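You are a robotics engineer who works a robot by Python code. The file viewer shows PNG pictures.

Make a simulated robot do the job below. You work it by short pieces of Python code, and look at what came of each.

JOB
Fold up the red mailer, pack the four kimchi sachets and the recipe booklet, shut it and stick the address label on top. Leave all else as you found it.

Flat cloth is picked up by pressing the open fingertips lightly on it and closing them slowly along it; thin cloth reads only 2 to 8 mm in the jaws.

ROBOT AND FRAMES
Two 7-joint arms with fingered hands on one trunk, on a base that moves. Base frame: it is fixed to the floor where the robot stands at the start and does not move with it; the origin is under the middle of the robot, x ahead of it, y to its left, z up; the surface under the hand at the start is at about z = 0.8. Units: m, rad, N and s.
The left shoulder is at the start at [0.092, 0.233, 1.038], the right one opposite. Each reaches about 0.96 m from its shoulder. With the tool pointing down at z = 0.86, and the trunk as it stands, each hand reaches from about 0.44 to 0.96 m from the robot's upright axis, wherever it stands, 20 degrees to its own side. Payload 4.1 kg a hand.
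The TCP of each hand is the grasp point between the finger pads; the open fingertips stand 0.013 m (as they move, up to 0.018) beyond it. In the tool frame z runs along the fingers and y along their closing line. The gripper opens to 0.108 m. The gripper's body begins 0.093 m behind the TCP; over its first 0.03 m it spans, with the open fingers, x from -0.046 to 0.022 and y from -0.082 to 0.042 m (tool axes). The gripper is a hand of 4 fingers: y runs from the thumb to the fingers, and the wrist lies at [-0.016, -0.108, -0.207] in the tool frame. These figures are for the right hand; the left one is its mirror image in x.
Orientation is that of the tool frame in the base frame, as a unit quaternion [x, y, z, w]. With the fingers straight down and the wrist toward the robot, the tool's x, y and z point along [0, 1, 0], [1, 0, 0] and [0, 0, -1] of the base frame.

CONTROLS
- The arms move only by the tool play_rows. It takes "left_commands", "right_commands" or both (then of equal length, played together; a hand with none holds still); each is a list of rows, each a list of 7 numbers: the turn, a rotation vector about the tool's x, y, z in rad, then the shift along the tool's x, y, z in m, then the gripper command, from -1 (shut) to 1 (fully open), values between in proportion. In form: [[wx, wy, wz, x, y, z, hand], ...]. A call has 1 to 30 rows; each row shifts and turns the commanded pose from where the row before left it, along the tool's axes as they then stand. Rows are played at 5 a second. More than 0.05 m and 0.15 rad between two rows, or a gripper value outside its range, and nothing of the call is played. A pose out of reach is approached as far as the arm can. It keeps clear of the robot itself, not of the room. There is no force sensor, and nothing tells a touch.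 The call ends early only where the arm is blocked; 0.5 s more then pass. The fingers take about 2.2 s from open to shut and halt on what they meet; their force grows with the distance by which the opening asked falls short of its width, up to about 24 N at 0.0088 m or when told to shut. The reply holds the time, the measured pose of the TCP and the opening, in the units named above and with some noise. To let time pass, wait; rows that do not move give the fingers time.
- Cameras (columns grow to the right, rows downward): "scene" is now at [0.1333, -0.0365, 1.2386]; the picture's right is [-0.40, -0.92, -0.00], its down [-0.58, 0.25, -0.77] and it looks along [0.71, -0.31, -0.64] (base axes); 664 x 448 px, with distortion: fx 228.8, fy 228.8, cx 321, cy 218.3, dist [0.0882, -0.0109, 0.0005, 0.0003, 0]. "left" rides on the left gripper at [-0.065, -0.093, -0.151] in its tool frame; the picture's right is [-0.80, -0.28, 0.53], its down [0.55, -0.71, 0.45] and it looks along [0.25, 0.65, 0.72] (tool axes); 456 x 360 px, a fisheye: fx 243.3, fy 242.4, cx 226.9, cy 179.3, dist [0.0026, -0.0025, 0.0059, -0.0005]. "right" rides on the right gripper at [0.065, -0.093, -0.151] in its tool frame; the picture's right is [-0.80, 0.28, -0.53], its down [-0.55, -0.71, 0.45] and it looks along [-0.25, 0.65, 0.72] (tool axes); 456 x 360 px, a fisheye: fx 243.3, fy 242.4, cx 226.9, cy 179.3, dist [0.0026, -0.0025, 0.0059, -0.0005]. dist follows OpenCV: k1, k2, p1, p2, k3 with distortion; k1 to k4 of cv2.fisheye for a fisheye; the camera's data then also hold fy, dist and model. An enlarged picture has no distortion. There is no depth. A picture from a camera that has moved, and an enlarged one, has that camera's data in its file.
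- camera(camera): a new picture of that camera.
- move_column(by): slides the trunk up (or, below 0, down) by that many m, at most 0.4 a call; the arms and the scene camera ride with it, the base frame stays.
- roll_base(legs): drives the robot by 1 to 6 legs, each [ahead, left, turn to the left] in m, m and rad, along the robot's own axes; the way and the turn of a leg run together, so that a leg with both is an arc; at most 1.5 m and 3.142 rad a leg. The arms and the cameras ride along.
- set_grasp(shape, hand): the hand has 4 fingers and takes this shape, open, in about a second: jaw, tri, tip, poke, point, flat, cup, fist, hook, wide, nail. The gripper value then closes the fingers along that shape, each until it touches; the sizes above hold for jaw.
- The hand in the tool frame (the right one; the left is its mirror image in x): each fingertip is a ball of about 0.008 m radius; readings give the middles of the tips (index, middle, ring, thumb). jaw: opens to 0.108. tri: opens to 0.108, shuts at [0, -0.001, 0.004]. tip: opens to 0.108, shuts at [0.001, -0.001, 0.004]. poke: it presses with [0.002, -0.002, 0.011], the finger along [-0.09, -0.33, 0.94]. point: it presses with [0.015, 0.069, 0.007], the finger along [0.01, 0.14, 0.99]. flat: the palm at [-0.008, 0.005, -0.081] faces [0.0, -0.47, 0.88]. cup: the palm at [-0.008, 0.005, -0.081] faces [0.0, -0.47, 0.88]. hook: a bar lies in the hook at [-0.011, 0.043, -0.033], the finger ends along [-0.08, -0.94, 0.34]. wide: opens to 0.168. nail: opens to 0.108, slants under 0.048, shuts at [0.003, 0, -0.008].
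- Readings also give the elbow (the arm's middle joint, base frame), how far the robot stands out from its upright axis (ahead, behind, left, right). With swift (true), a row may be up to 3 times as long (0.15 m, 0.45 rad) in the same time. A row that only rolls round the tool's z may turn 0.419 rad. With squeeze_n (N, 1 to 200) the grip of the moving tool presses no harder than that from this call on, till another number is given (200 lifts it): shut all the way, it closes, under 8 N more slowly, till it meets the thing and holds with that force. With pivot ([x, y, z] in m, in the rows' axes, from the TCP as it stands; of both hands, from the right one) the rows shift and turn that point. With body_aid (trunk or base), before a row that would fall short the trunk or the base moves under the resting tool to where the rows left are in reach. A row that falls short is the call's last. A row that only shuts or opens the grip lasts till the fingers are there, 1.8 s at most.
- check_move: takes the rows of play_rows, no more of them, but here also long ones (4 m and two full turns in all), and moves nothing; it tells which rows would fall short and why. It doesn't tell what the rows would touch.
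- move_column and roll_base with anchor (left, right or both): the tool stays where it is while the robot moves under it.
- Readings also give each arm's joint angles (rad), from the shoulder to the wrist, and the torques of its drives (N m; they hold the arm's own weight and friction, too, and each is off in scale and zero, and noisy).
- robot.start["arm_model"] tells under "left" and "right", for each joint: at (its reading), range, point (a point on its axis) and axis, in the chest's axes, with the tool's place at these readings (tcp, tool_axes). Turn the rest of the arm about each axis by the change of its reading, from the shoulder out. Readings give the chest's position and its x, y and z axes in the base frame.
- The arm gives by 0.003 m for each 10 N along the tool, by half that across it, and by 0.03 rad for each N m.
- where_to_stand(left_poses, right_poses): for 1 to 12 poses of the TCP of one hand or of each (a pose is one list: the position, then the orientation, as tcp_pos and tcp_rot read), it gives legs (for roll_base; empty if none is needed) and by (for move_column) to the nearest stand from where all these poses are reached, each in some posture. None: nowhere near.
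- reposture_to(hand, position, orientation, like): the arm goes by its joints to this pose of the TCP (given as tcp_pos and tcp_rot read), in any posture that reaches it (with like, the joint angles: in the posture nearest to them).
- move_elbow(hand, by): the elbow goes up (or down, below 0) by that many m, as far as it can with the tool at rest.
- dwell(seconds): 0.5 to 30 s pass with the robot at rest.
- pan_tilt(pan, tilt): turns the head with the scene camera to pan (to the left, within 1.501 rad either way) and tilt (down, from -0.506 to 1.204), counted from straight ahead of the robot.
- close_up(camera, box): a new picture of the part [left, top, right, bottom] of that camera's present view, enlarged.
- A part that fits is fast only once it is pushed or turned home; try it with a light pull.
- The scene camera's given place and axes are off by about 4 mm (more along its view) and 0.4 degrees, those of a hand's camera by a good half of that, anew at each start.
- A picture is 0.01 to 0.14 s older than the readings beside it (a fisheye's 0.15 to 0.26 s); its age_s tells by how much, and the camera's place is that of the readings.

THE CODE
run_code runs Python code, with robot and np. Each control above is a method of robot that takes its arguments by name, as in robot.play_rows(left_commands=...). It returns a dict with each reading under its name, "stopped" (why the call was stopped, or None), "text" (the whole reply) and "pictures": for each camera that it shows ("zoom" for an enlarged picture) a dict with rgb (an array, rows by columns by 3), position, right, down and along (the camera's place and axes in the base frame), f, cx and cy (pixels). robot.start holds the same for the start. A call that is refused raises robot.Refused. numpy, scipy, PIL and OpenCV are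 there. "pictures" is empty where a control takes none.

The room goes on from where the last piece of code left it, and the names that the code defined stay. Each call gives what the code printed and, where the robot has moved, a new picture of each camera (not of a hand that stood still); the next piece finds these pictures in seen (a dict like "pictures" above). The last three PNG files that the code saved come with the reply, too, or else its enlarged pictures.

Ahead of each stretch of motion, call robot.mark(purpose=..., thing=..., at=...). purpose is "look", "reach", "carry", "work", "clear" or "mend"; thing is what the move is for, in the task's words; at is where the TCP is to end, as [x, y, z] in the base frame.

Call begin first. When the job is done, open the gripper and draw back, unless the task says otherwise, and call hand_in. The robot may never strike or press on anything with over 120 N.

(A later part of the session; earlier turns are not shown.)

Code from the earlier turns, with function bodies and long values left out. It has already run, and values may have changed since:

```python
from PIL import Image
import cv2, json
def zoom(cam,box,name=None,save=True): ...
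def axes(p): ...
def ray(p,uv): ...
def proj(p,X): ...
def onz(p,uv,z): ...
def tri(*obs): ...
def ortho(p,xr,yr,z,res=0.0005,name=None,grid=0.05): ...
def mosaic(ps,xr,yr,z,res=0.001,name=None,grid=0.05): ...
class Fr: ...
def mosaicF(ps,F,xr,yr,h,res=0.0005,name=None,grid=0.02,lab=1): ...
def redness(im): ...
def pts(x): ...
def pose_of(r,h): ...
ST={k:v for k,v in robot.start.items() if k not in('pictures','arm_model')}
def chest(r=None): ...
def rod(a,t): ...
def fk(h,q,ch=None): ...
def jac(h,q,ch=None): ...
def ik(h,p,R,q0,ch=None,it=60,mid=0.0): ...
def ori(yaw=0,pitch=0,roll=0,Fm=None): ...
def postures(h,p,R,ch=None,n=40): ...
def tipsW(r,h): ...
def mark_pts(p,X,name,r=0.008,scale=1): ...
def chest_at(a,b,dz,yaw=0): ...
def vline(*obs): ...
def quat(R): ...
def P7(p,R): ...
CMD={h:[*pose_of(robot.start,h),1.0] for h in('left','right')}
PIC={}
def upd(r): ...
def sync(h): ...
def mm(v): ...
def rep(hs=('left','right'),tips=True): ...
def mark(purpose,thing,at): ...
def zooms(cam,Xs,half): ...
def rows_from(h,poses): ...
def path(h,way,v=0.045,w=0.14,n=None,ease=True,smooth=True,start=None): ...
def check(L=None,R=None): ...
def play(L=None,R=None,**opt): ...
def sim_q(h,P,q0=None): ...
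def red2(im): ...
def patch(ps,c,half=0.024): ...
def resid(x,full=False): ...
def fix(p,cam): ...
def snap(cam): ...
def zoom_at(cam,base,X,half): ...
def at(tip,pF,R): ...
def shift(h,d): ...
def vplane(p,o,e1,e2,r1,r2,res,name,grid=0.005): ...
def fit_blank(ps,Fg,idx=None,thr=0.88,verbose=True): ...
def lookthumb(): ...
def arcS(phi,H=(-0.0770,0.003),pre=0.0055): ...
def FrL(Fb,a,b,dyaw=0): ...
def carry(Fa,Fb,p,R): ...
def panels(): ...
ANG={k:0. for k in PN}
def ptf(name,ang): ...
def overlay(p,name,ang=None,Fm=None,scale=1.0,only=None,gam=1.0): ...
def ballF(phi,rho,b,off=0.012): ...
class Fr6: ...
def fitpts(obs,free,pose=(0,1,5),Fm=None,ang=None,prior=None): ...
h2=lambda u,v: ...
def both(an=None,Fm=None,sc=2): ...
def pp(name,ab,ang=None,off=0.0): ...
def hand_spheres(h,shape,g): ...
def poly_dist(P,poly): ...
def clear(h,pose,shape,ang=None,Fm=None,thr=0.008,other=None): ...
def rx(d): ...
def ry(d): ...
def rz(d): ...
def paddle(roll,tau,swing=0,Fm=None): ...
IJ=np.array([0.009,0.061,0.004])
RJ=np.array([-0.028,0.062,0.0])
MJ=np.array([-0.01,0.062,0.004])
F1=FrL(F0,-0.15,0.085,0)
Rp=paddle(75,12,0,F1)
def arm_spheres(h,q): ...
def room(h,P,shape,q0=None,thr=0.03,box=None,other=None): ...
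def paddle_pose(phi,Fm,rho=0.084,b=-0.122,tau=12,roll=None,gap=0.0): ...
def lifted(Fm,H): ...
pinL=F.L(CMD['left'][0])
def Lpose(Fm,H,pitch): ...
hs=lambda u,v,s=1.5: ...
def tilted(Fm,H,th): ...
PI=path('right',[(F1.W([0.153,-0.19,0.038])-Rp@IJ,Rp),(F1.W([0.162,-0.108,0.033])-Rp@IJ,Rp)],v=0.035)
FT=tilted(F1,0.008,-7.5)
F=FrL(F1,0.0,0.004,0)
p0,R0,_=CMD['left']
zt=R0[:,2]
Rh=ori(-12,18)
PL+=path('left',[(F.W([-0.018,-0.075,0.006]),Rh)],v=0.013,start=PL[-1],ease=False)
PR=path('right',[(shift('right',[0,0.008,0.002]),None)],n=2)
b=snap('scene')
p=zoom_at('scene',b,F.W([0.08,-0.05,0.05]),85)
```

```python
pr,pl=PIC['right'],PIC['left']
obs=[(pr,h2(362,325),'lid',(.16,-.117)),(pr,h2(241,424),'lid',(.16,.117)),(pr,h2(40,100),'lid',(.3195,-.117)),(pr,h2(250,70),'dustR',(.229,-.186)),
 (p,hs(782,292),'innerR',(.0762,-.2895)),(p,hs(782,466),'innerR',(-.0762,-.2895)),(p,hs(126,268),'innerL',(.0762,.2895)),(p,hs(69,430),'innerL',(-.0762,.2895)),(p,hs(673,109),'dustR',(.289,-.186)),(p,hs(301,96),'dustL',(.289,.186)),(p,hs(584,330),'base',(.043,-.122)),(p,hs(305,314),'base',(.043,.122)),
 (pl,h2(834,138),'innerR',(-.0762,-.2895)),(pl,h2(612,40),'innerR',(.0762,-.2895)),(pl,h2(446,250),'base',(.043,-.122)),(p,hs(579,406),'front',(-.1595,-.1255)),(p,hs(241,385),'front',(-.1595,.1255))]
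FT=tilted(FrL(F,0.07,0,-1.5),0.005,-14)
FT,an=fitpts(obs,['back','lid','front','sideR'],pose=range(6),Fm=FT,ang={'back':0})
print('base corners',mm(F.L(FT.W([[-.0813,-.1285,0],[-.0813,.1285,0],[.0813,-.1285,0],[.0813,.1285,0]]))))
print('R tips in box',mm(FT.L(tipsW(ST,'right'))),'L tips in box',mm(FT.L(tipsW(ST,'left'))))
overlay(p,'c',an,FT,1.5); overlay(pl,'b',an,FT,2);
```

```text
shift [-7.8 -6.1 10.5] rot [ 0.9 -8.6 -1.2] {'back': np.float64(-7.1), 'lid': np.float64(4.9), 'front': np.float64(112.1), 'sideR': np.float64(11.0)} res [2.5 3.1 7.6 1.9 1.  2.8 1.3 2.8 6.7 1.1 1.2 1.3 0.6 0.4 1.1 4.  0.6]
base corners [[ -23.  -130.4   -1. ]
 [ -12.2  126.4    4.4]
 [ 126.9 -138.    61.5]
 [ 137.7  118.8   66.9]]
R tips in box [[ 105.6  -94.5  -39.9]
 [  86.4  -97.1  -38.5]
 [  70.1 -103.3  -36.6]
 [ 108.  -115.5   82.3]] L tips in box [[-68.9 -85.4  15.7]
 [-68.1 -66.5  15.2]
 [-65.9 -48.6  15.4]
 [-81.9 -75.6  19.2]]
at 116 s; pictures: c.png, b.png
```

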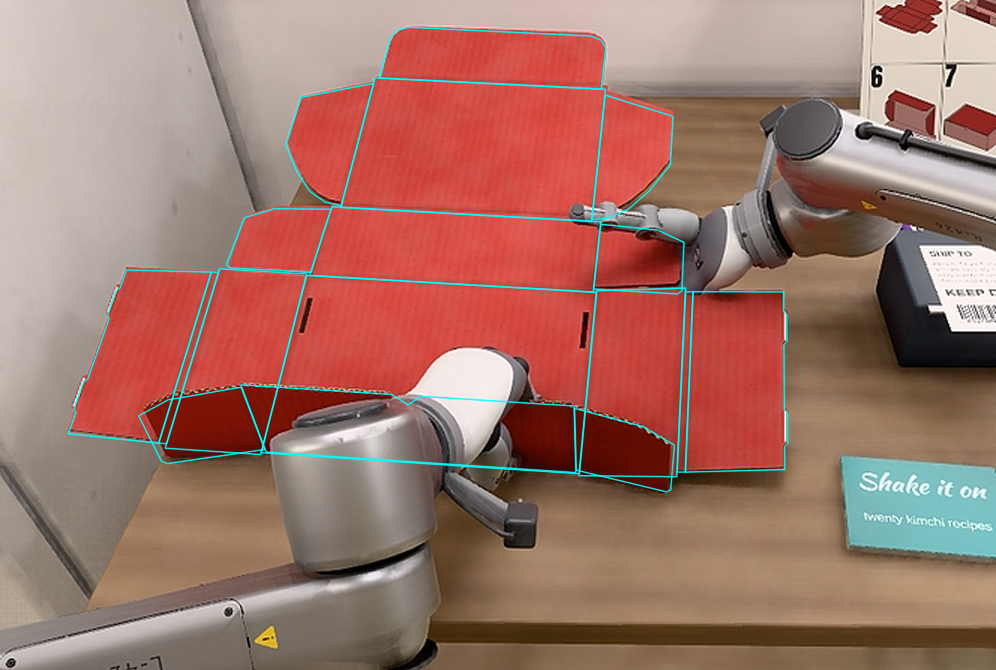

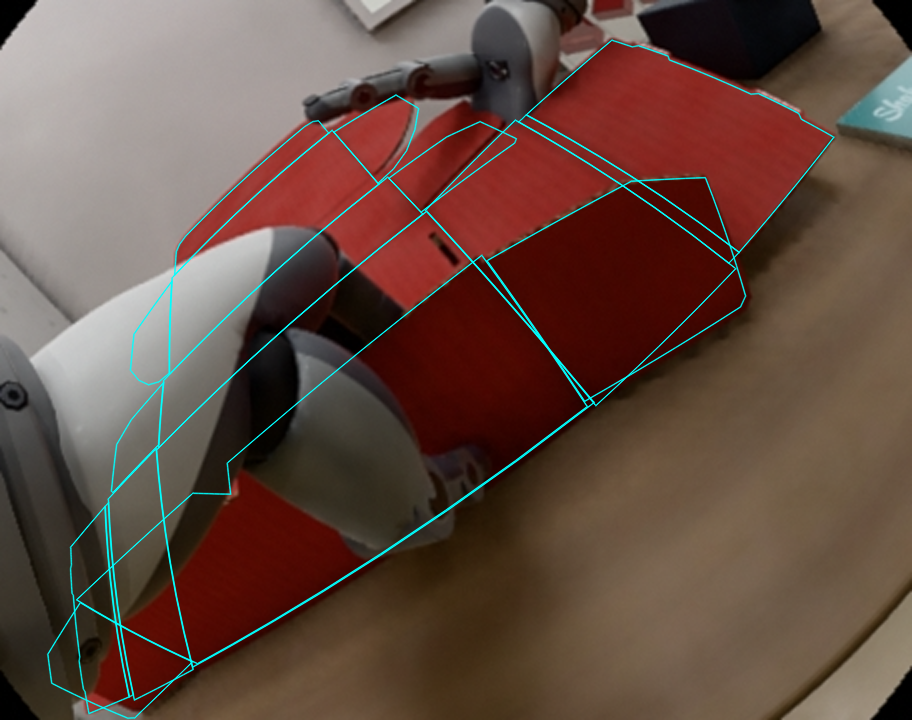

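```python
p0=CMD['left'][0]+[0,0,0.0145]
PL=path('left',[(p0,None),(p0+F.Wd([-0.063,0.002,0.003]),ori(-10,20))],v=0.02)
mark('mend','red mailer',PL[-1][0])
play(L=PL); sync('left')
play(L=[(CMD['left'][0],CMD['left'][1],-0.35)]); rep()
FT=tilted(F,0.004,-9); ANG['back']=0
b=snap('scene'); p=zoom_at('scene',b,F.W([0.08,-0.05,0.05]),85); overlay(p,'c',None,FT,1.5)
both(None,FT)
```

```text
left tcp [-80.6 -73.3  24.6] meas-cmd [-0.2  0.2 -0.3] rot err [ 0.002  0.001 -0.001] open 0.0332 jaw
   tips tool [[-9.2, 24.8, 3.6], [8.5, 24.5, 3.3], [27.3, 26.2, 0.0], [2.4, -25.9, 2.7]] 
   tips F [[-58.1, -86.7, 29.6], [-55.3, -69.3, 29.7], [-51.5, -50.8, 33.4], [-103.3, -66.8, 13.3]]
   q [ 0.66  0.67 -1.24  2.22 -0.12 -1.33  1.29] tau [14.63, 2.44, 5.84, 6.47, -1.59, 0.39, 0.04] elbow [-0.37  0.28  0.12]
right tcp [ 141.  -115.7   91.9] meas-cmd [2.2 1.7 1.2] rot err [0.003 0.002 0.001] open 0.1044 jaw
   tips tool [[9.5, 61.4, 4.4], [-9.9, 62.6, 3.8], [-26.9, 62.4, -0.5], [-7.1, -61.4, 1.8]] 
   tips F [[164.7, -101.7, 36.0], [146.3, -103.1, 29.9], [130.2, -108.3, 25.2], [119.2, -123.4, 149.2]]
   q [ 1.13  0.75 -1.18  1.27  2.31 -0.68  1.7 ] tau [26.64, 8.54, 10.93, 3.39, 0.28, 0.33, -0.18] elbow [-0.14 -0.53  0.28]
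t 119.5
at 120 s; pictures: scene, right, left, c.png, a.png, b.png
```

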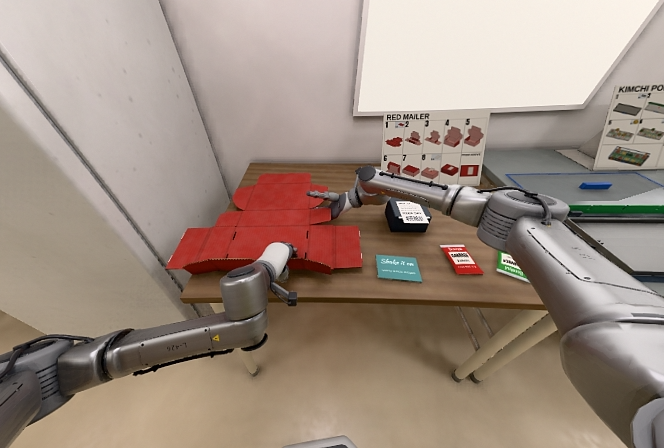

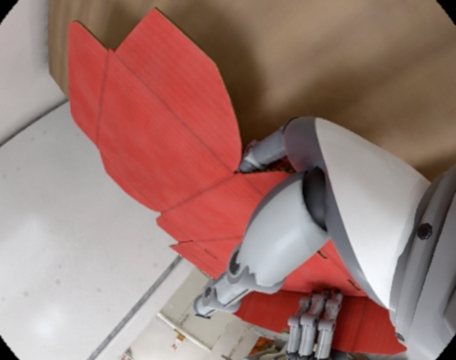

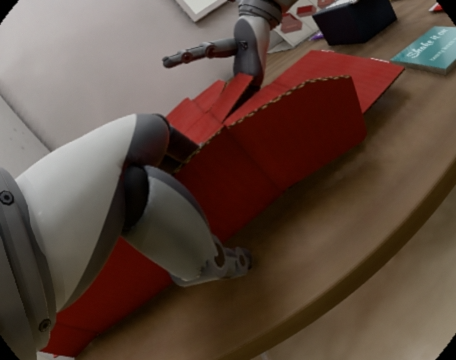

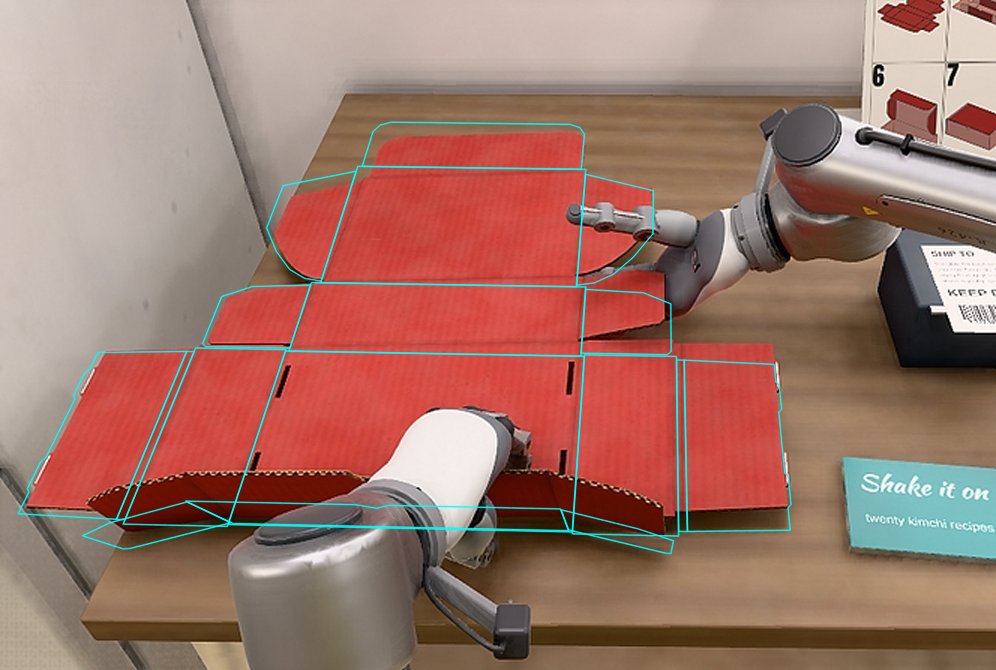

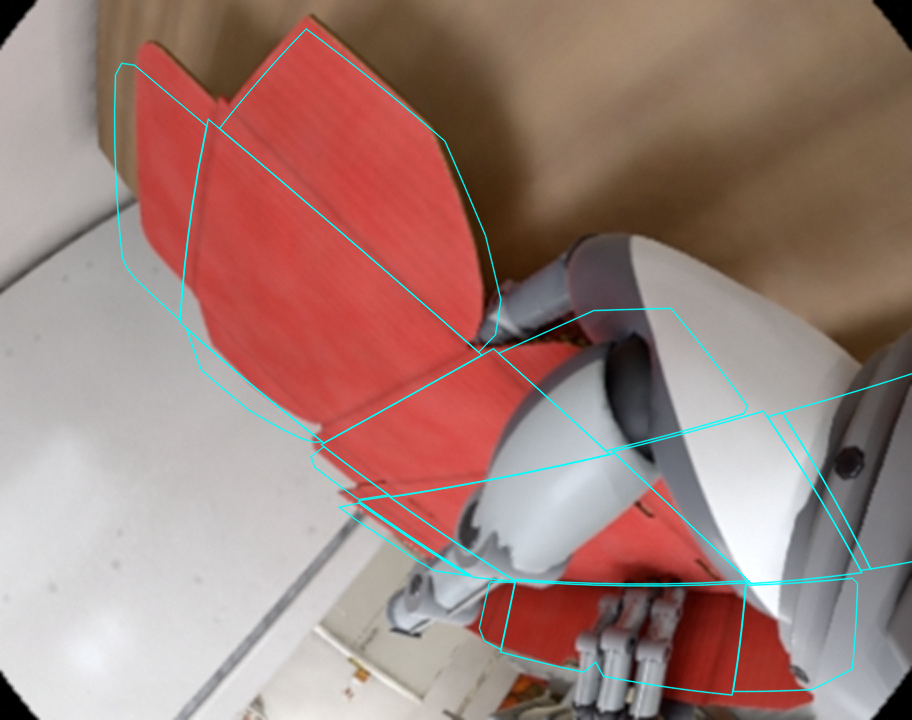

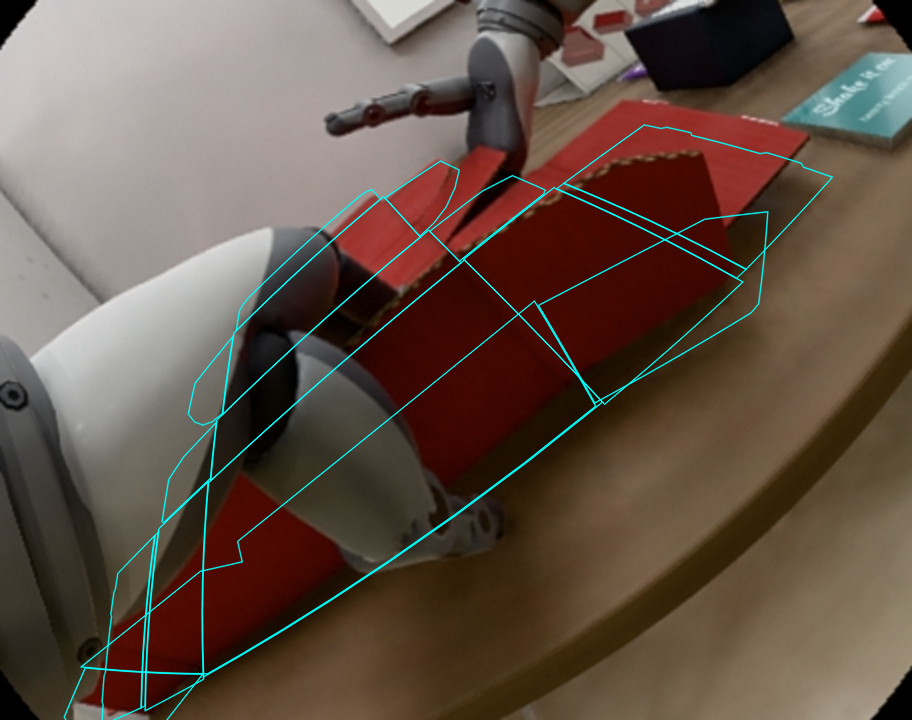

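```python
Ra=ori(-6,28); pa=F.W([-0.095,-0.073,0.033])
PL=path('left',[(pa,Ra,-0.1)],n=3,ease=False)
PL+=path('left',[(pa-Ra[:,2]*0.045,Ra,-0.1),(pa-Ra[:,2]*0.08,Ra,-0.3),(F.W([-0.10,-0.08,0.125]),ori(-9,22),-1.0),(F.W([-0.03,-0.09,0.115]),ori(-12,18),-1.0),(F.W([-0.005,-0.092,0.075]),ori(-12,18),-1.0)],v=0.03,start=PL[-1])
FT=tilted(FrL(F,0.015,0,0),0.004,-10)
for P in PL: print(clear('left',P,'jaw',None,FT,other=(CMD['right'],'jaw')),end=' ')
check(L=PL)
mark('mend','red mailer (hold its base)',PL[-1][0])
play(L=PL); rep()
b=snap('scene'); p=zoom_at('scene',b,F.W([0.08,-0.05,0.05]),85); overlay(p,'c',None,FT,1.5)
both(None,FT)
```

```text
['thumbtip-table 5'] ['thumbtip-table 6'] ['indextip-front 8', 'thumbtip-table 7'] ['indextip-front 7'] ['indextip-front 7'] [] [] [] [] [] [] [] check: every row is in reach
left fingertips at the last pose, as now bent (base frame): [[0.55, -0.066, 0.879], [0.556, -0.049, 0.879], [0.562, -0.032, 0.883], [0.508, -0.039, 0.864]]
left tcp [ -4.9 -91.8  74.1] meas-cmd [ 0.1  0.2 -0.9] rot err [-0.002  0.    -0.001] open 0.0169 jaw
   tips tool [[-8.7, 9.1, 5.6], [9.4, 9.5, 4.1], [27.4, 7.9, 0.6], [2.3, -24.4, 2.8]] 
   tips F [[3.5, -102.4, 71.6], [7.1, -84.7, 73.2], [8.3, -66.5, 76.0], [-26.3, -84.9, 63.9]]
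   q [ 0.8   0.59 -1.09  2.08  0.13 -1.31  1.15] tau [17.35, 2.46, 7.9, 6.11, -1.63, 0.42, 0.13] elbow [-0.32  0.25  0.15]
right tcp [ 140.6 -115.6   91.9] meas-cmd [1.8 1.7 1.2] rot err [0.003 0.003 0.   ] open 0.1028 jaw
   tips tool [[8.6, 61.8, 3.3], [-9.9, 62.6, 3.8], [-26.9, 62.4, -0.5], [-7.1, -61.4, 1.8]] 
   tips F [[163.7, -102.8, 35.3], [145.9, -103.1, 29.9], [129.8, -108.2, 25.2], [118.7, -123.3, 149.2]]
   q [ 1.13  0.75 -1.18  1.27  2.31 -0.67  1.7 ] tau [26.71, 8.85, 11.3, 2.99, 0.26, 0.29, -0.23] elbow [-0.14 -0.53  0.28]
t 122.4
at 123 s; pictures: scene, left, c.png, a.png, b.png
```

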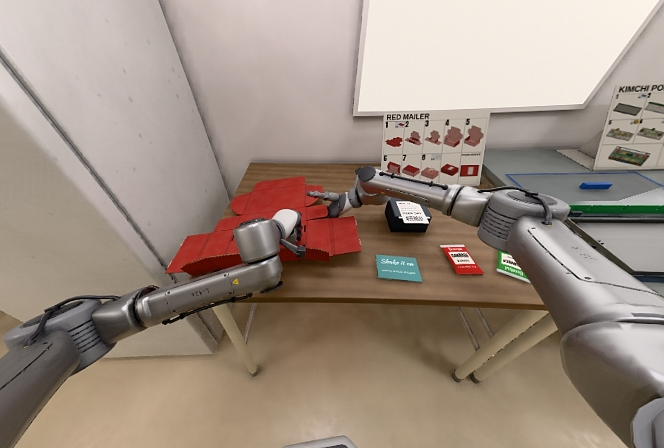

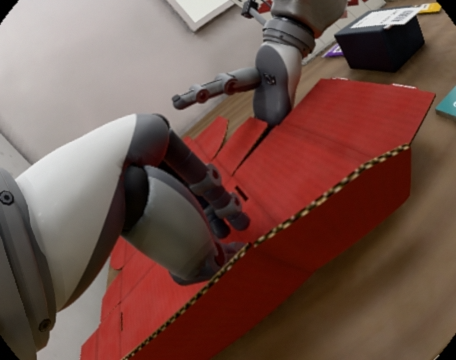

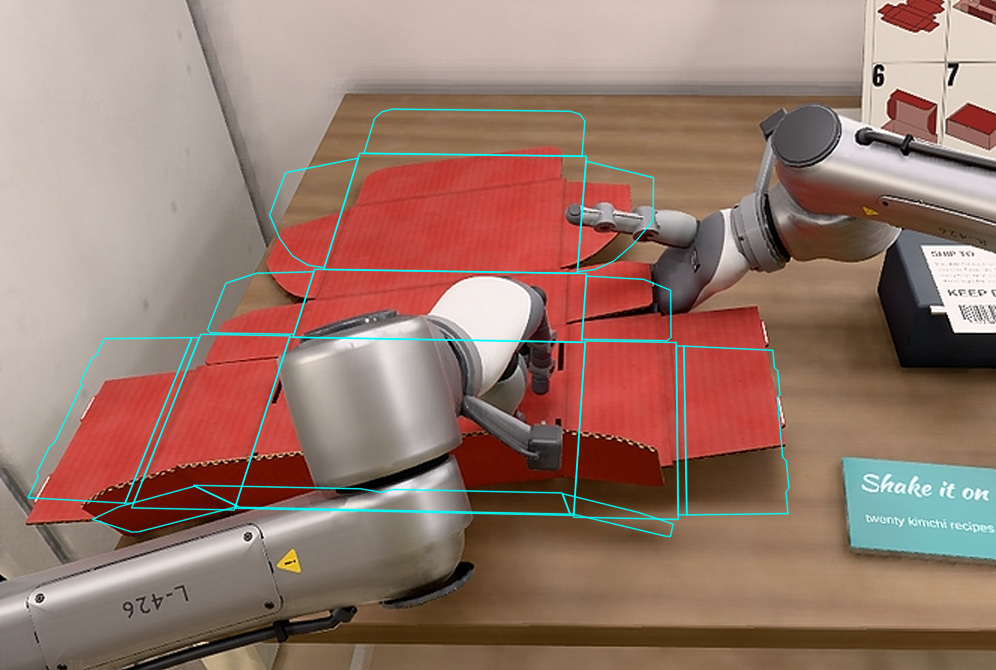

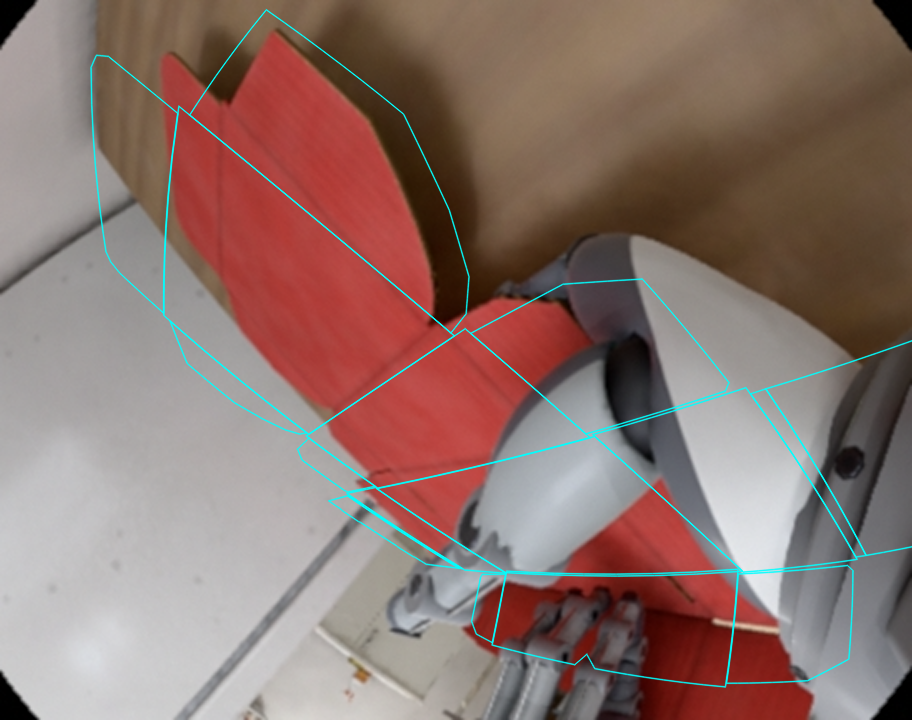

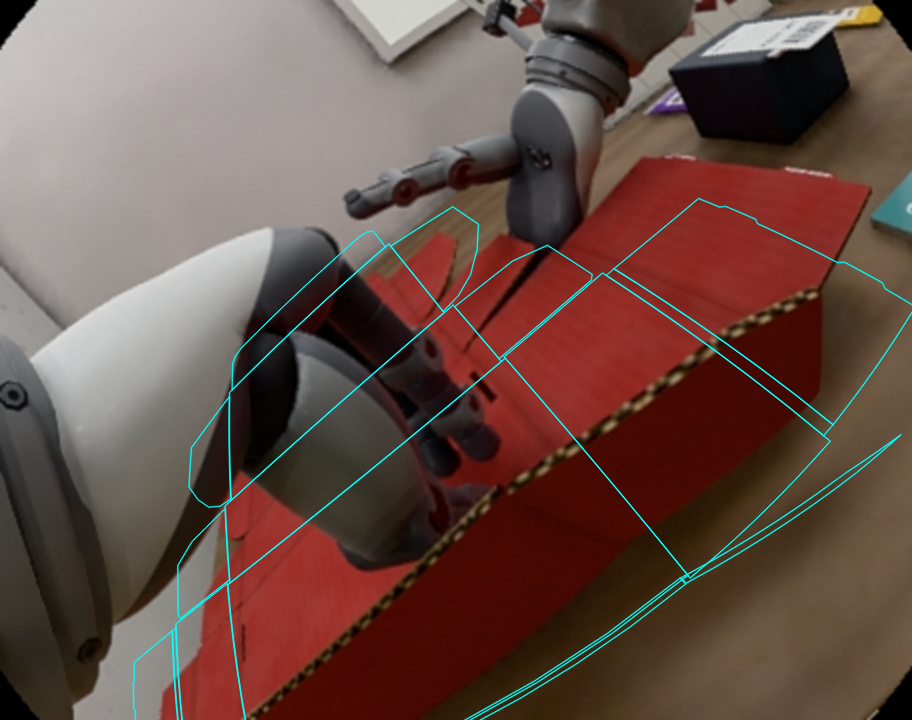

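```python
pl,pr=PIC['left'],PIC['right']
obs=[(p,hs(759,307),'innerR',(.0762,-.2895)),(p,hs(782,446),'innerR',(-.0762,-.2895)),(p,hs(105,381),'innerL',(.0762,.2895)),(p,hs(26,524),'innerL',(-.0762,.2895)),
(p,hs(630,185),'dustR',(.289,-.186)),(p,hs(314,298),'lid',(.16,.117)),(p,hs(567,431),'front',(-.1595,-.1255)),(p,hs(561,357),'base',(.043,-.122)),
(pl,h2(640,158),'innerR',(.0762,-.2895)),(pl,h2(871,187),'innerR',(-.0762,-.2895)),(pl,h2(484,385),'base',(.043,-.122)),(pl,h2(500,490),'front',(-.1595,-.1255)),
(pr,h2(430,324),'lid',(.16,-.117)),(pr,h2(228,105),'lid',(.3195,-.117)),(pr,h2(275,32),'dustR',(.289,-.186))]
Fx,an=fitpts(obs,['front','back'],pose=range(6),Fm=F)
overlay(p,'c',an,Fx,1.5); both(an,Fx)
print(rep('lr',True) if False else '')
```

```text
shift [13.3  5.2 30.1] rot [-7.  -0.6  3.5] {'front': np.float64(73.5), 'back': np.float64(-2.6)} res [ 2.   5.8  2.   2.   2.7  1.2 14.   2.6  3.6  1.7  2.2  7.2  2.4  2.9  2. ]

at 123 s; pictures: c.png, a.png, b.png
```

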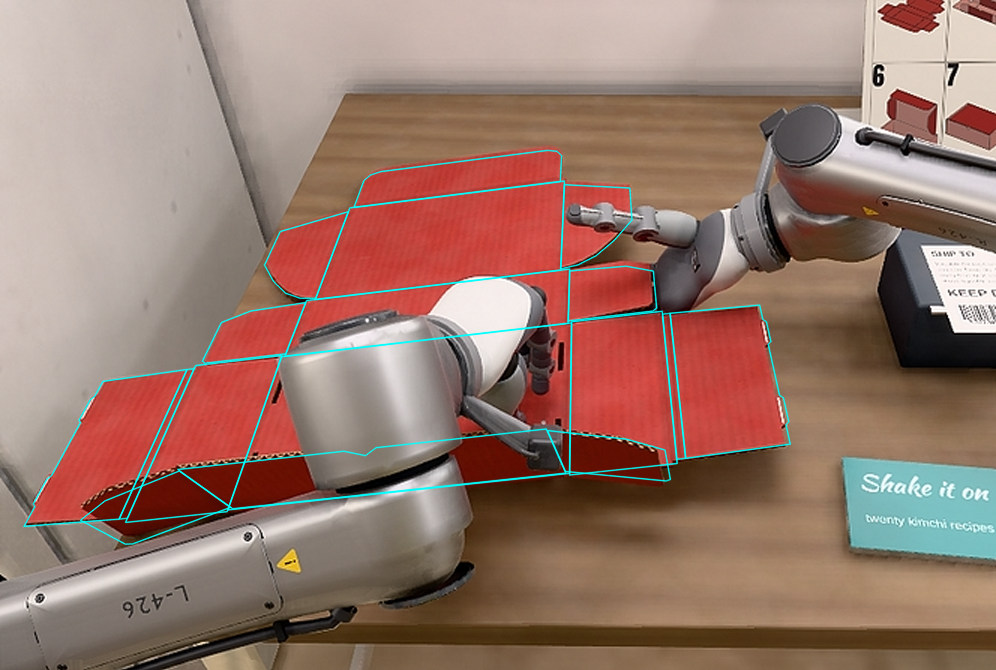

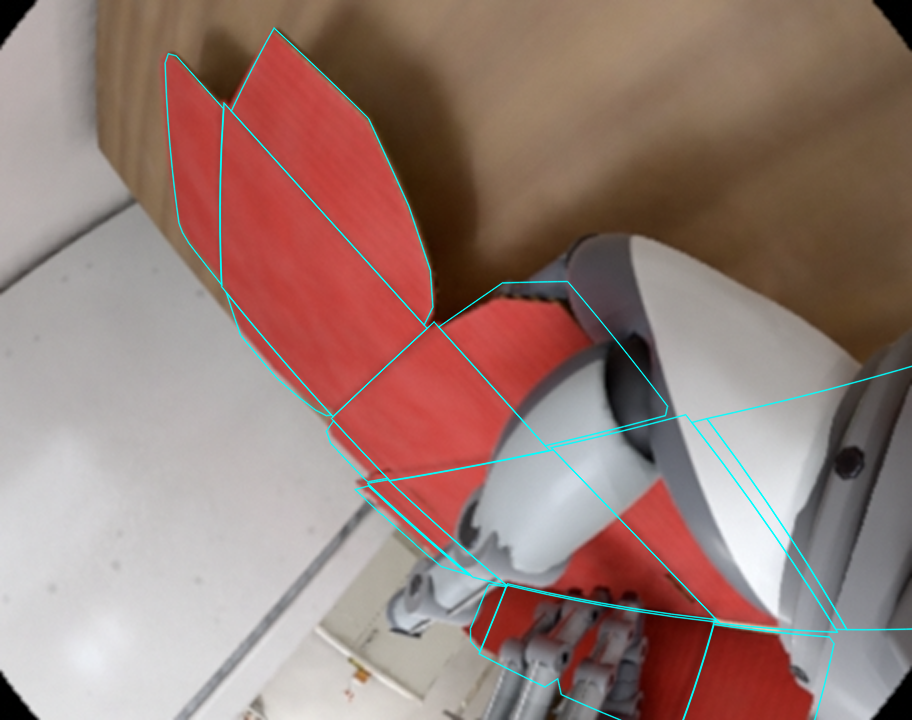

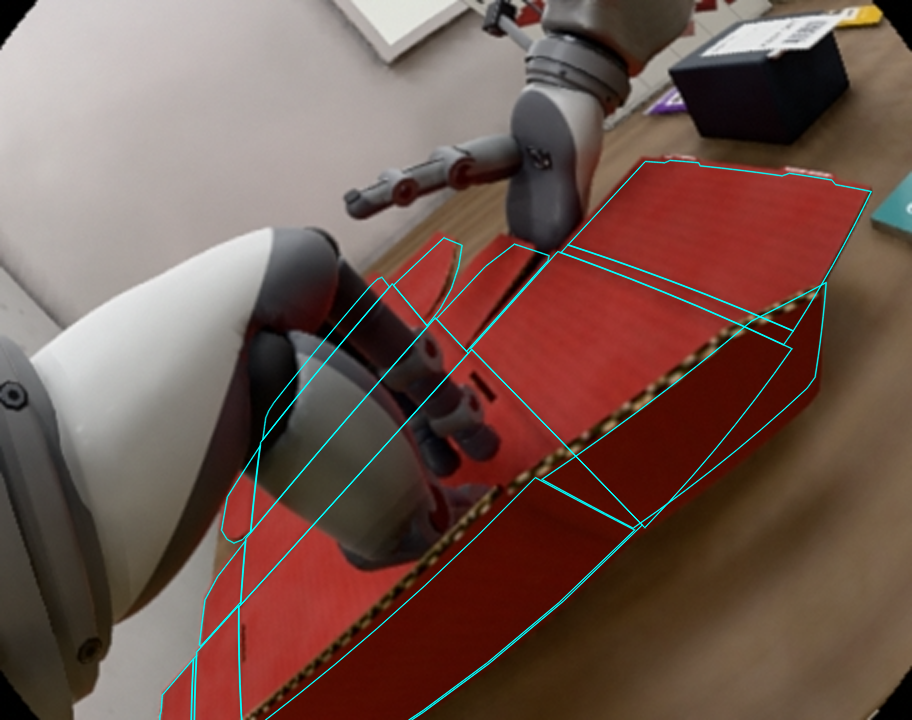

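```python
Fold=F; F=FrL(Fold,0.0133,0.0052,3.5)
Rl=ori(-15,19,0,F)
print(mm(F.L(CMD['left'][0])), CMD['left'][2])
tgt=F.W([-0.018,-0.094,0.007])
P=path('left',[(F.W([-0.018,-0.094,0.045]),Rl,-1),(tgt,Rl,-1)],v=0.02)
print(len(P)); print(check(L=P))
print(clear('left',P[-1],'jaw',{**ANG,'back':35},F,thr=0.012,other=(CMD['right'],'jaw')))
```

```text
[-24.2 -95.9  75. ] -1.0
5
check: every row is in reach
left fingertips at the last pose, as now bent (base frame): [[0.535, -0.054, 0.804], [0.542, -0.039, 0.805], [0.549, -0.023, 0.808], [0.526, -0.045, 0.802]]
{'stopped': None, 'text': 'every row is in reach\nleft fingertips at the last pose, as now bent (base frame): [[0.535, -0.054, 0.804], [0.542, -0.039, 0.805], [0.549, -0.023, 0.808], [0.526, -0.045, 0.802]]', 'every row is in reach': '', 'left fingertips at the last pose, as now bent (base frame)': [[0.535, -0.054, 0.804], [0.542, -0.039, 0.805], [0.549, -0.023, 0.808], [0.526, -0.045, 0.802]], 'pictures': {}}
['thumbtip-base -10', 'thumbtip-table -8']
at 123 s; pictures: scene
```

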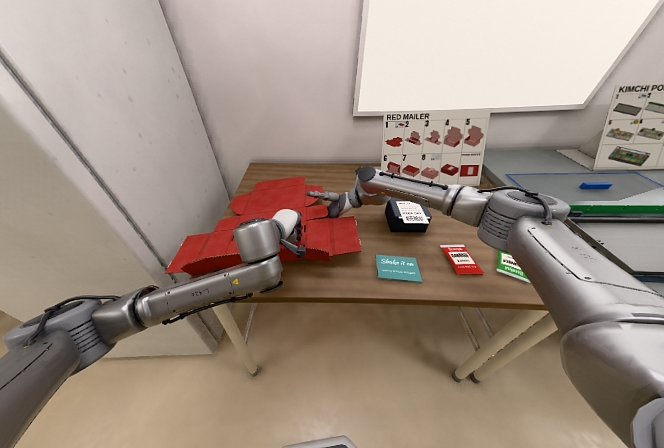

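```python
mark('work','red mailer: hold the base down',tgt)
r=play(L=P); rep()
sc=snap('scene'); p=zoom_at('scene',sc,F.W([0.05,0,0.04]),85)
an={**ANG,'back':35}
overlay(p,'c',an,F,1.5); both(an,F)
```

```text
left tcp [-19.3 -93.6  20. ] meas-cmd [-1.3  0.4 13. ] rot err [-0.01   0.     0.002] open 0.0000 jaw
   tips tool [[-7.7, 6.3, 4.7], [9.7, 0.8, 2.3], [26.7, 4.0, -0.4], [-3.1, 0.3, 1.2]] 
   tips F [[-14.0, -102.9, 17.7], [-15.3, -84.6, 18.1], [-8.8, -68.7, 21.7], [-19.4, -96.7, 19.0]]
   q [ 0.72  0.56 -1.13  1.97 -0.   -1.18  1.17] tau [5.91, 2.16, -2.38, -1.31, 2.93, -0.71, -0.04] elbow [-0.33  0.26  0.12]
right tcp [ 119.1 -128.5   89.9] meas-cmd [ 1.3  1.4 -0.8] rot err [-0.002  0.006 -0.003] open 0.1034 jaw
   tips tool [[9.5, 59.8, 3.9], [-10.1, 64.1, 4.4], [-27.7, 65.0, -1.1], [-7.1, -61.4, 1.8]] 
   tips F [[143.5, -117.0, 35.5], [125.6, -115.8, 26.5], [108.9, -120.9, 20.4], [96.6, -134.6, 147.2]]
   q [ 1.13  0.74 -1.18  1.26  2.31 -0.68  1.69] tau [32.0, 7.8, 14.17, 5.79, 1.23, 0.2, -0.23] elbow [-0.2  -0.53  0.27]
t 124.4
at 125 s; pictures: scene, left, c.png, a.png, b.png
```

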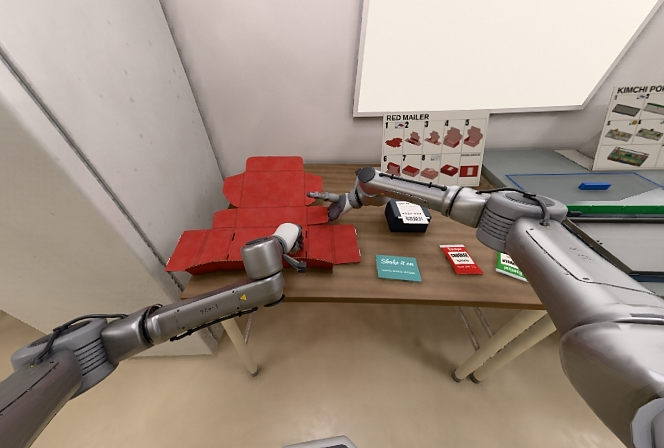

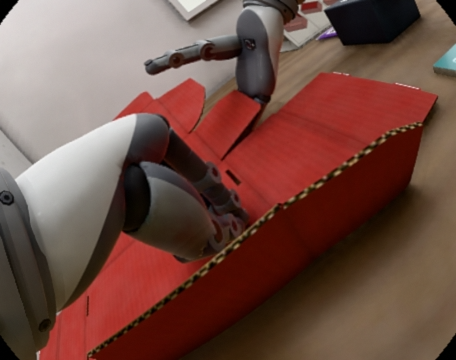

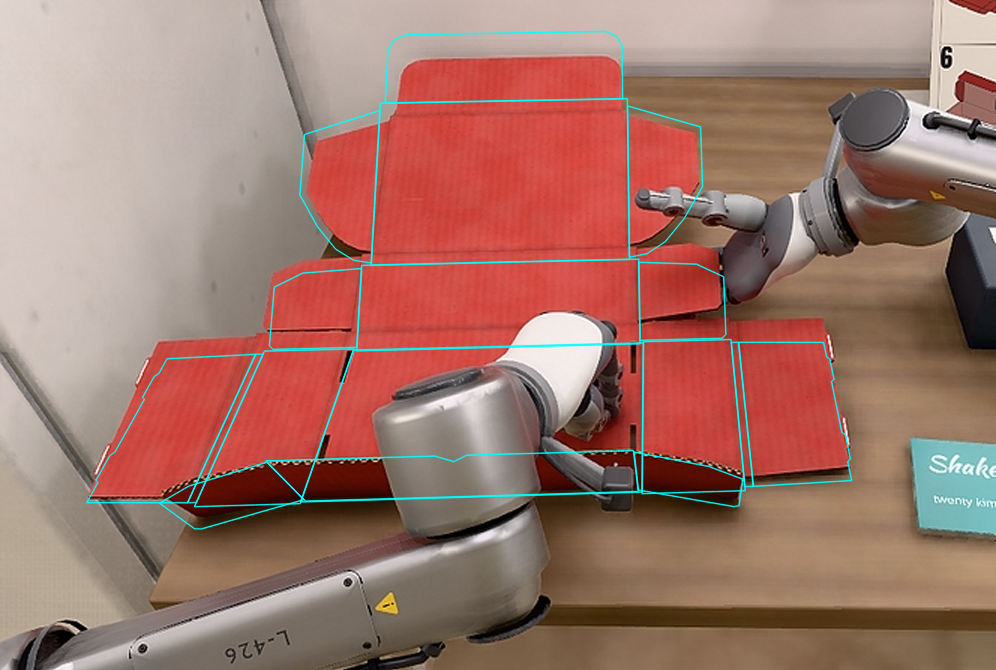

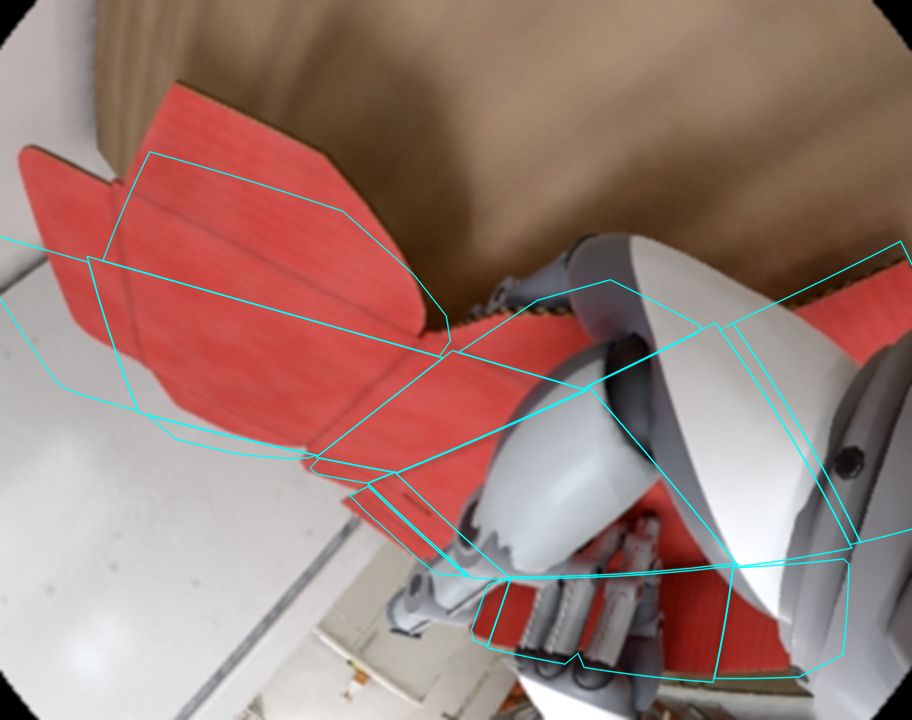

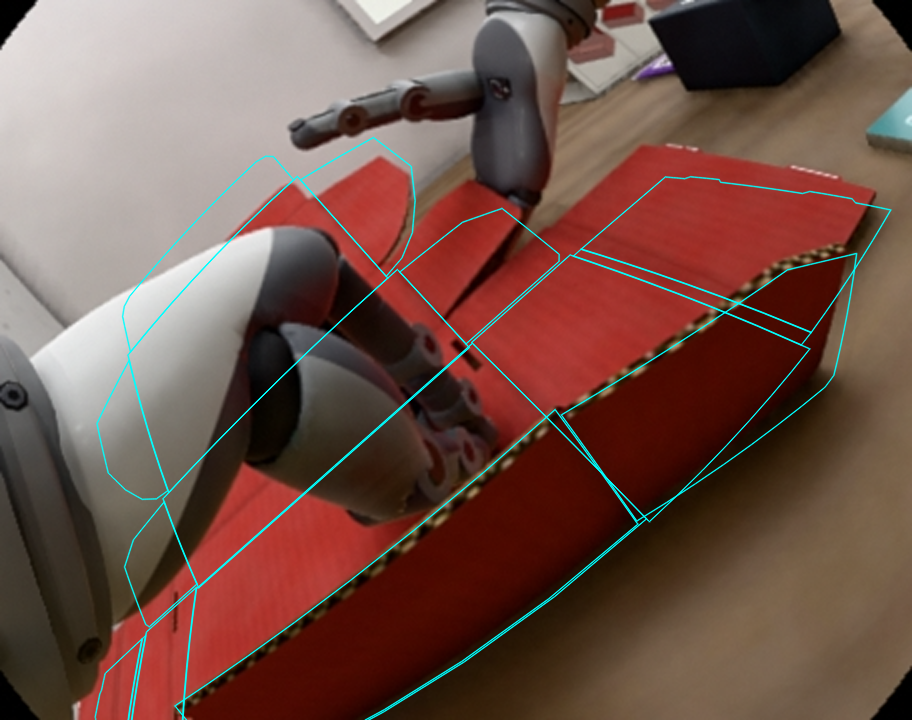

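```python
pl,pr=PIC['left'],PIC['right']
obs=[(p,hs(823,319),'innerR',(.0762,-.2895)),(p,hs(848,466),'innerR',(-.0762,-.2895)),(p,hs(158,342),'innerL',(.0762,.2895)),(p,hs(90,497),'innerL',(-.0762,.2895)),
(p,hs(698,132),'dustR',(.289,-.186)),(p,hs(634,338),'base',(.043,-.122)),
(pl,h2(640,146),'innerR',(.0762,-.2895)),(pl,h2(876,190),'innerR',(-.0762,-.2895)),(pl,h2(465,354),'base',(.043,-.122)),(pl,h2(380,157),'dustR',(.289,-.186)),
(pr,h2(423,334),'lid',(.16,-.117)),(pr,h2(120,180),'lid',(.3195,-.117)),(pr,h2(177,82),'dustR',(.289,-.186))]
Fx,an=fitpts(obs,['back','lid'],pose=range(6),Fm=F,ang={'back':20})
overlay(p,'c',an,Fx,1.5)
print(ANG)
```

```text
shift [ 4.6  1.4 13.6] rot [-1.  -6.3  0. ] {'back': np.float64(7.3), 'lid': np.float64(10.1)} res [ 1.7  1.6  1.1  1.8  1.8 13.4  2.4  0.6  4.2  4.2  2.6  4.4  3. ]
{'base': 0.0, 'front': 74, 'back': 0, 'lid': 0.0, 'tuck': 0.0, 'earFL': -16, 'earBL': 0.0, 'sideL': 0.0, 'rimL': 0.0, 'innerL': 0.0, 'dustL': 0.0, 'earFR': -12, 'earBR': 0.0, 'sideR': 0.0, 'rimR': 0.0, 'innerR': 0.0, 'dustR': 0.0}
at 125 s; pictures: c.png
```

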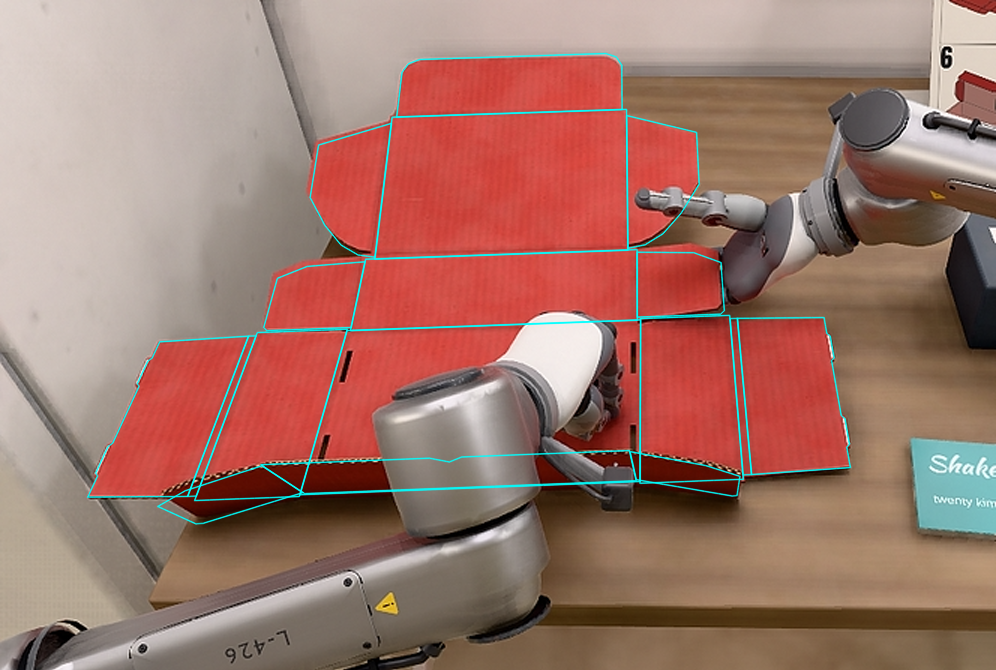

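```python
obs2=[o for i,o in enumerate(obs) if i!=5]
Fx,an=fitpts(obs2,['back','lid'],pose=range(6),Fm=F,ang={'back':20})
Fy,an2=fitpts(obs2,['back'],pose=range(6),Fm=F,ang={'back':20})
zl=zoom_at('left',pl,Fx.W([0.15,-0.12,0.03]),70)
zr=zoom_at('right',pr,Fx.W([0.2,-0.12,0.03]),110)
overlay(zl,'a',an,Fx,1.6); overlay(zr,'b',an,Fx,1.6)
Image.fromarray(cv2.resize(zl['rgb'],None,fx=1.6,fy=1.6,interpolation=cv2.INTER_CUBIC)).save('c.png')
print(clear('right',(pose_of(ST,'right')+(1.0,)),'jaw',an,Fx,thr=0.012))
```

```text
shift [ 4.2  1.9 12. ] rot [-1.1 -5.6 -0.1] {'back': np.float64(10.0), 'lid': np.float64(8.0)} res [0.6 2.1 2.3 1.7 1.8 1.9 1.  2.4 4.1 1.4 3.7 2.3]
shift [ 4.7  1.4 11.2] rot [-1.  -5.1 -0. ] {'back': np.float64(15.9)} res [1.2 1.9 3.2 1.4 1.7 2.4 0.4 1.4 4.2 4.8 3.7 2.7]
['midtip-back -4', 'indextip-lid 11', 'ring-earBR -10', 'palm-sideR 8', 'palm-rimR 9', 'palm-innerR 9', 'mid-table 11']
at 125 s; pictures: a.png, b.png, c.png
```

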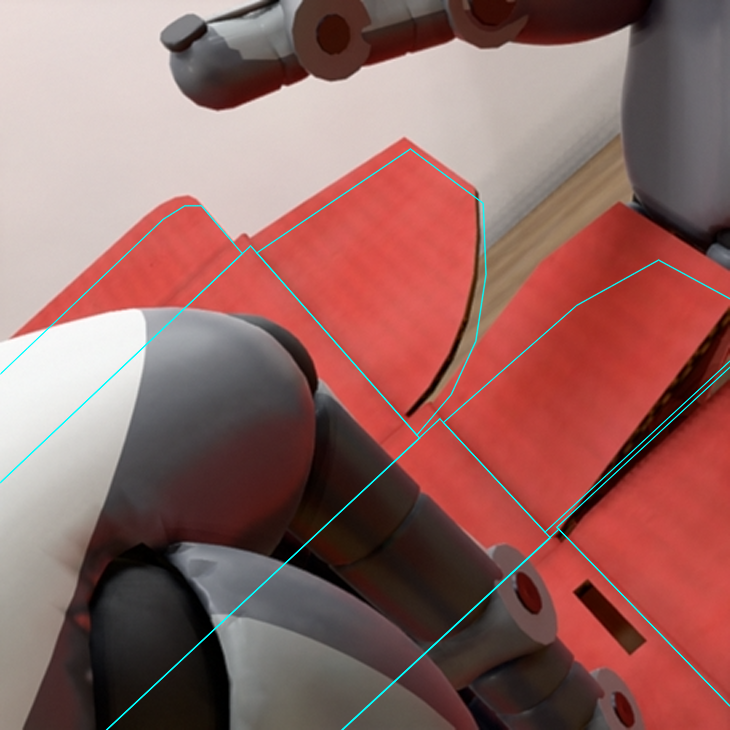

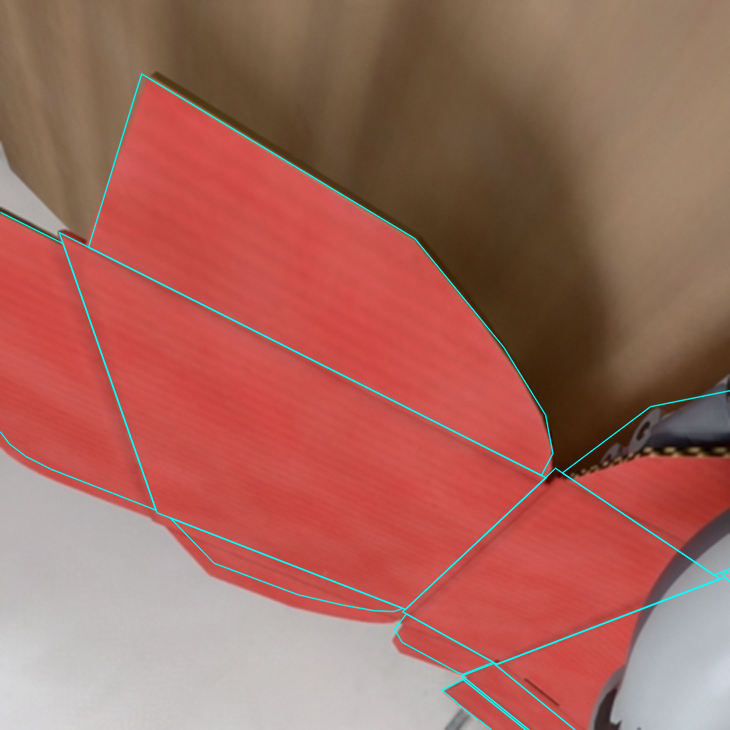

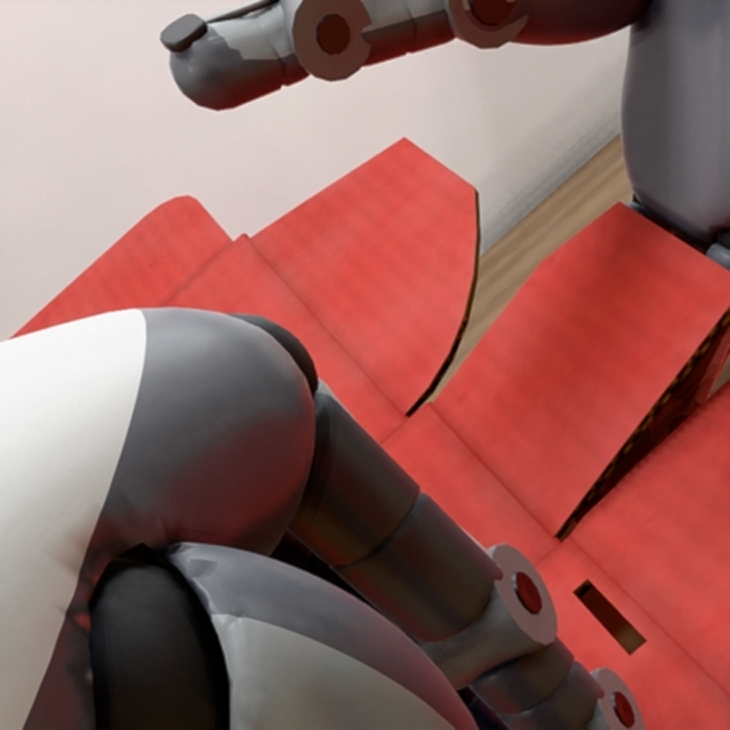

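```python
F=FrL(F,0.0045,0.0015,0)
def pp_back(phi,gap=0.0):
    return paddle_pose(phi,F,rho=np.interp(phi,[22,90,110],[0.086,0.09,0.102]),roll=np.clip(90-phi-7,-8,75),b=-0.117,gap=gap)
way=[pp_back(ph) for ph in (30,40,50,60,70,80,90,100,110,120,130)]
for ph,w in zip((30,40,50,60,70,80,90,100,110,120,130),way):
    print(ph,mm(F.L(w[0])),mm(F.L(w[0]+np.array([IJ,MJ,RJ])@w[1].T)).tolist(),clear('right',w,'jaw',{'back':ph},F,thr=0.004,other=(pose_of(ST,'left')+(-1,),'jaw')), clear('left',pose_of(ST,'left')+(-1,),'jaw',{'back':ph},F,thr=0.004))
P=path('right',way,v=0.016,w=0.13); print(len(P)); check(R=P)
print(room('right',P,'jaw',ST['right_joint angles'],0.02))
```

```text
30 [ 120.1 -124.6   80. ] [[160.9, -108.6, 36.5], [146.3, -110.8, 24.5], [132.8, -117.0, 13.6]] ['midtip-back 2', 'indextip-lid -0', 'ring-earBR -9', 'index-dustR -3', 'ring-table 3'] ['thumbtip-base 2']
40 [ 107.  -125.2   86.2] [[154.1, -107.7, 50.2], [141.8, -110.4, 35.9], [130.6, -117.0, 22.9]] ['midtip-back 2', 'indextip-lid 0', 'ring-earBR -7', 'index-dustR -3'] ['thumbtip-base 2']
50 [  93.1 -126.3   90.1] [[144.9, -106.9, 62.5], [135.4, -110.0, 46.4], [126.7, -117.0, 31.7]] ['midtip-back 2', 'indextip-lid -0', 'palm-earBR -5', 'index-dustR -2'] ['thumbtip-base 2']
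60 [  78.6 -127.7   91.6] [[133.6, -106.4, 73.2], [127.1, -109.8, 55.6], [121.3, -117.0, 39.7]] ['midtip-back 2', 'indextip-lid -0', 'palm-earBR -3', 'index-dustR -1'] ['thumbtip-base 2']
70 [  64.1 -129.3   90.6] [[120.6, -106.1, 81.7], [117.2, -109.6, 63.3], [114.5, -117.0, 46.7]] ['midtip-back 2', 'indextip-lid 0', 'palm-earBR 0', 'index-dustR -0', 'thumbtip-OTHER index 28'] ['thumbtip-base 2']
80 [  49.8 -131.3   87.1] [[106.2, -106.0, 87.9], [106.1, -109.6, 69.2], [106.6, -117.0, 52.4]] ['midtip-back 2', 'indextip-lid -0', 'palm-earBR 3', 'index-dustR 1', 'thumbtip-OTHER index 26'] ['thumbtip-base 2']
90 [  36.4 -133.4   81.2] [[90.8, -106.1, 91.5], [94.0, -109.6, 73.1], [97.6, -117.0, 56.6]] ['midtip-back 2', 'indextip-lid -0', 'indextip-dustR 2', 'thumbtip-OTHER index 30'] ['thumbtip-base 2']
100 [  19.8 -133.7   86.5] [[74.0, -106.1, 97.7], [77.6, -109.7, 79.3], [81.4, -117.0, 62.9]] ['midtip-back -1', 'midtip-lid -0', 'ringtip-earBR 3', 'indextip-dustR 2'] ['thumbtip-base 2']
110 [   5.8 -133.7   91.1] [[60.0, -106.1, 102.3], [63.5, -109.7, 83.9], [67.4, -117.0, 67.5]] ['ringtip-back -1', 'midtip-lid 1', 'ringtip-earBR 2', 'midtip-dustR 3'] ['thumbtip-base 2']
120 [  -6.1 -133.7   88.9] [[48.0, -106.1, 100.1], [51.6, -109.7, 81.7], [55.5, -117.0, 65.3]] ['ringtip-back -1', 'ringtip-lid 4', 'ringtip-earBR 2'] ['thumbtip-base 2']
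130 [ -18.4 -133.7   85.3] [[35.8, -106.1, 96.5], [39.4, -109.7, 78.1], [43.2, -117.0, 61.7]] ['ringtip-back -1', 'ringtip-lid 2', 'ringtip-earBR 2', 'ringtip-dustR 3', 'midtip-OTHER mid 21'] ['thumbtip-base 2', 'ring-lid -10', 'index-dustR 4']
16
check: every row is in reach
right fingertips at the last pose, as now bent (base frame): [[0.591, -0.062, 0.898], [0.598, -0.066, 0.881], [0.603, -0.073, 0.865], [0.48, -0.101, 0.877]]
right rows 16 ik err 0.0001 q [ 0.66  0.8  -0.79  1.75  2.   -0.4   0.39] {'table': (0.002, 'ring', 2), 'disp': (0.014, 'wrist', 11)}
[ 0.6642  0.7967 -0.7904  1.748   2.002  -0.403   0.3863]
at 125 s; pictures: scene
```

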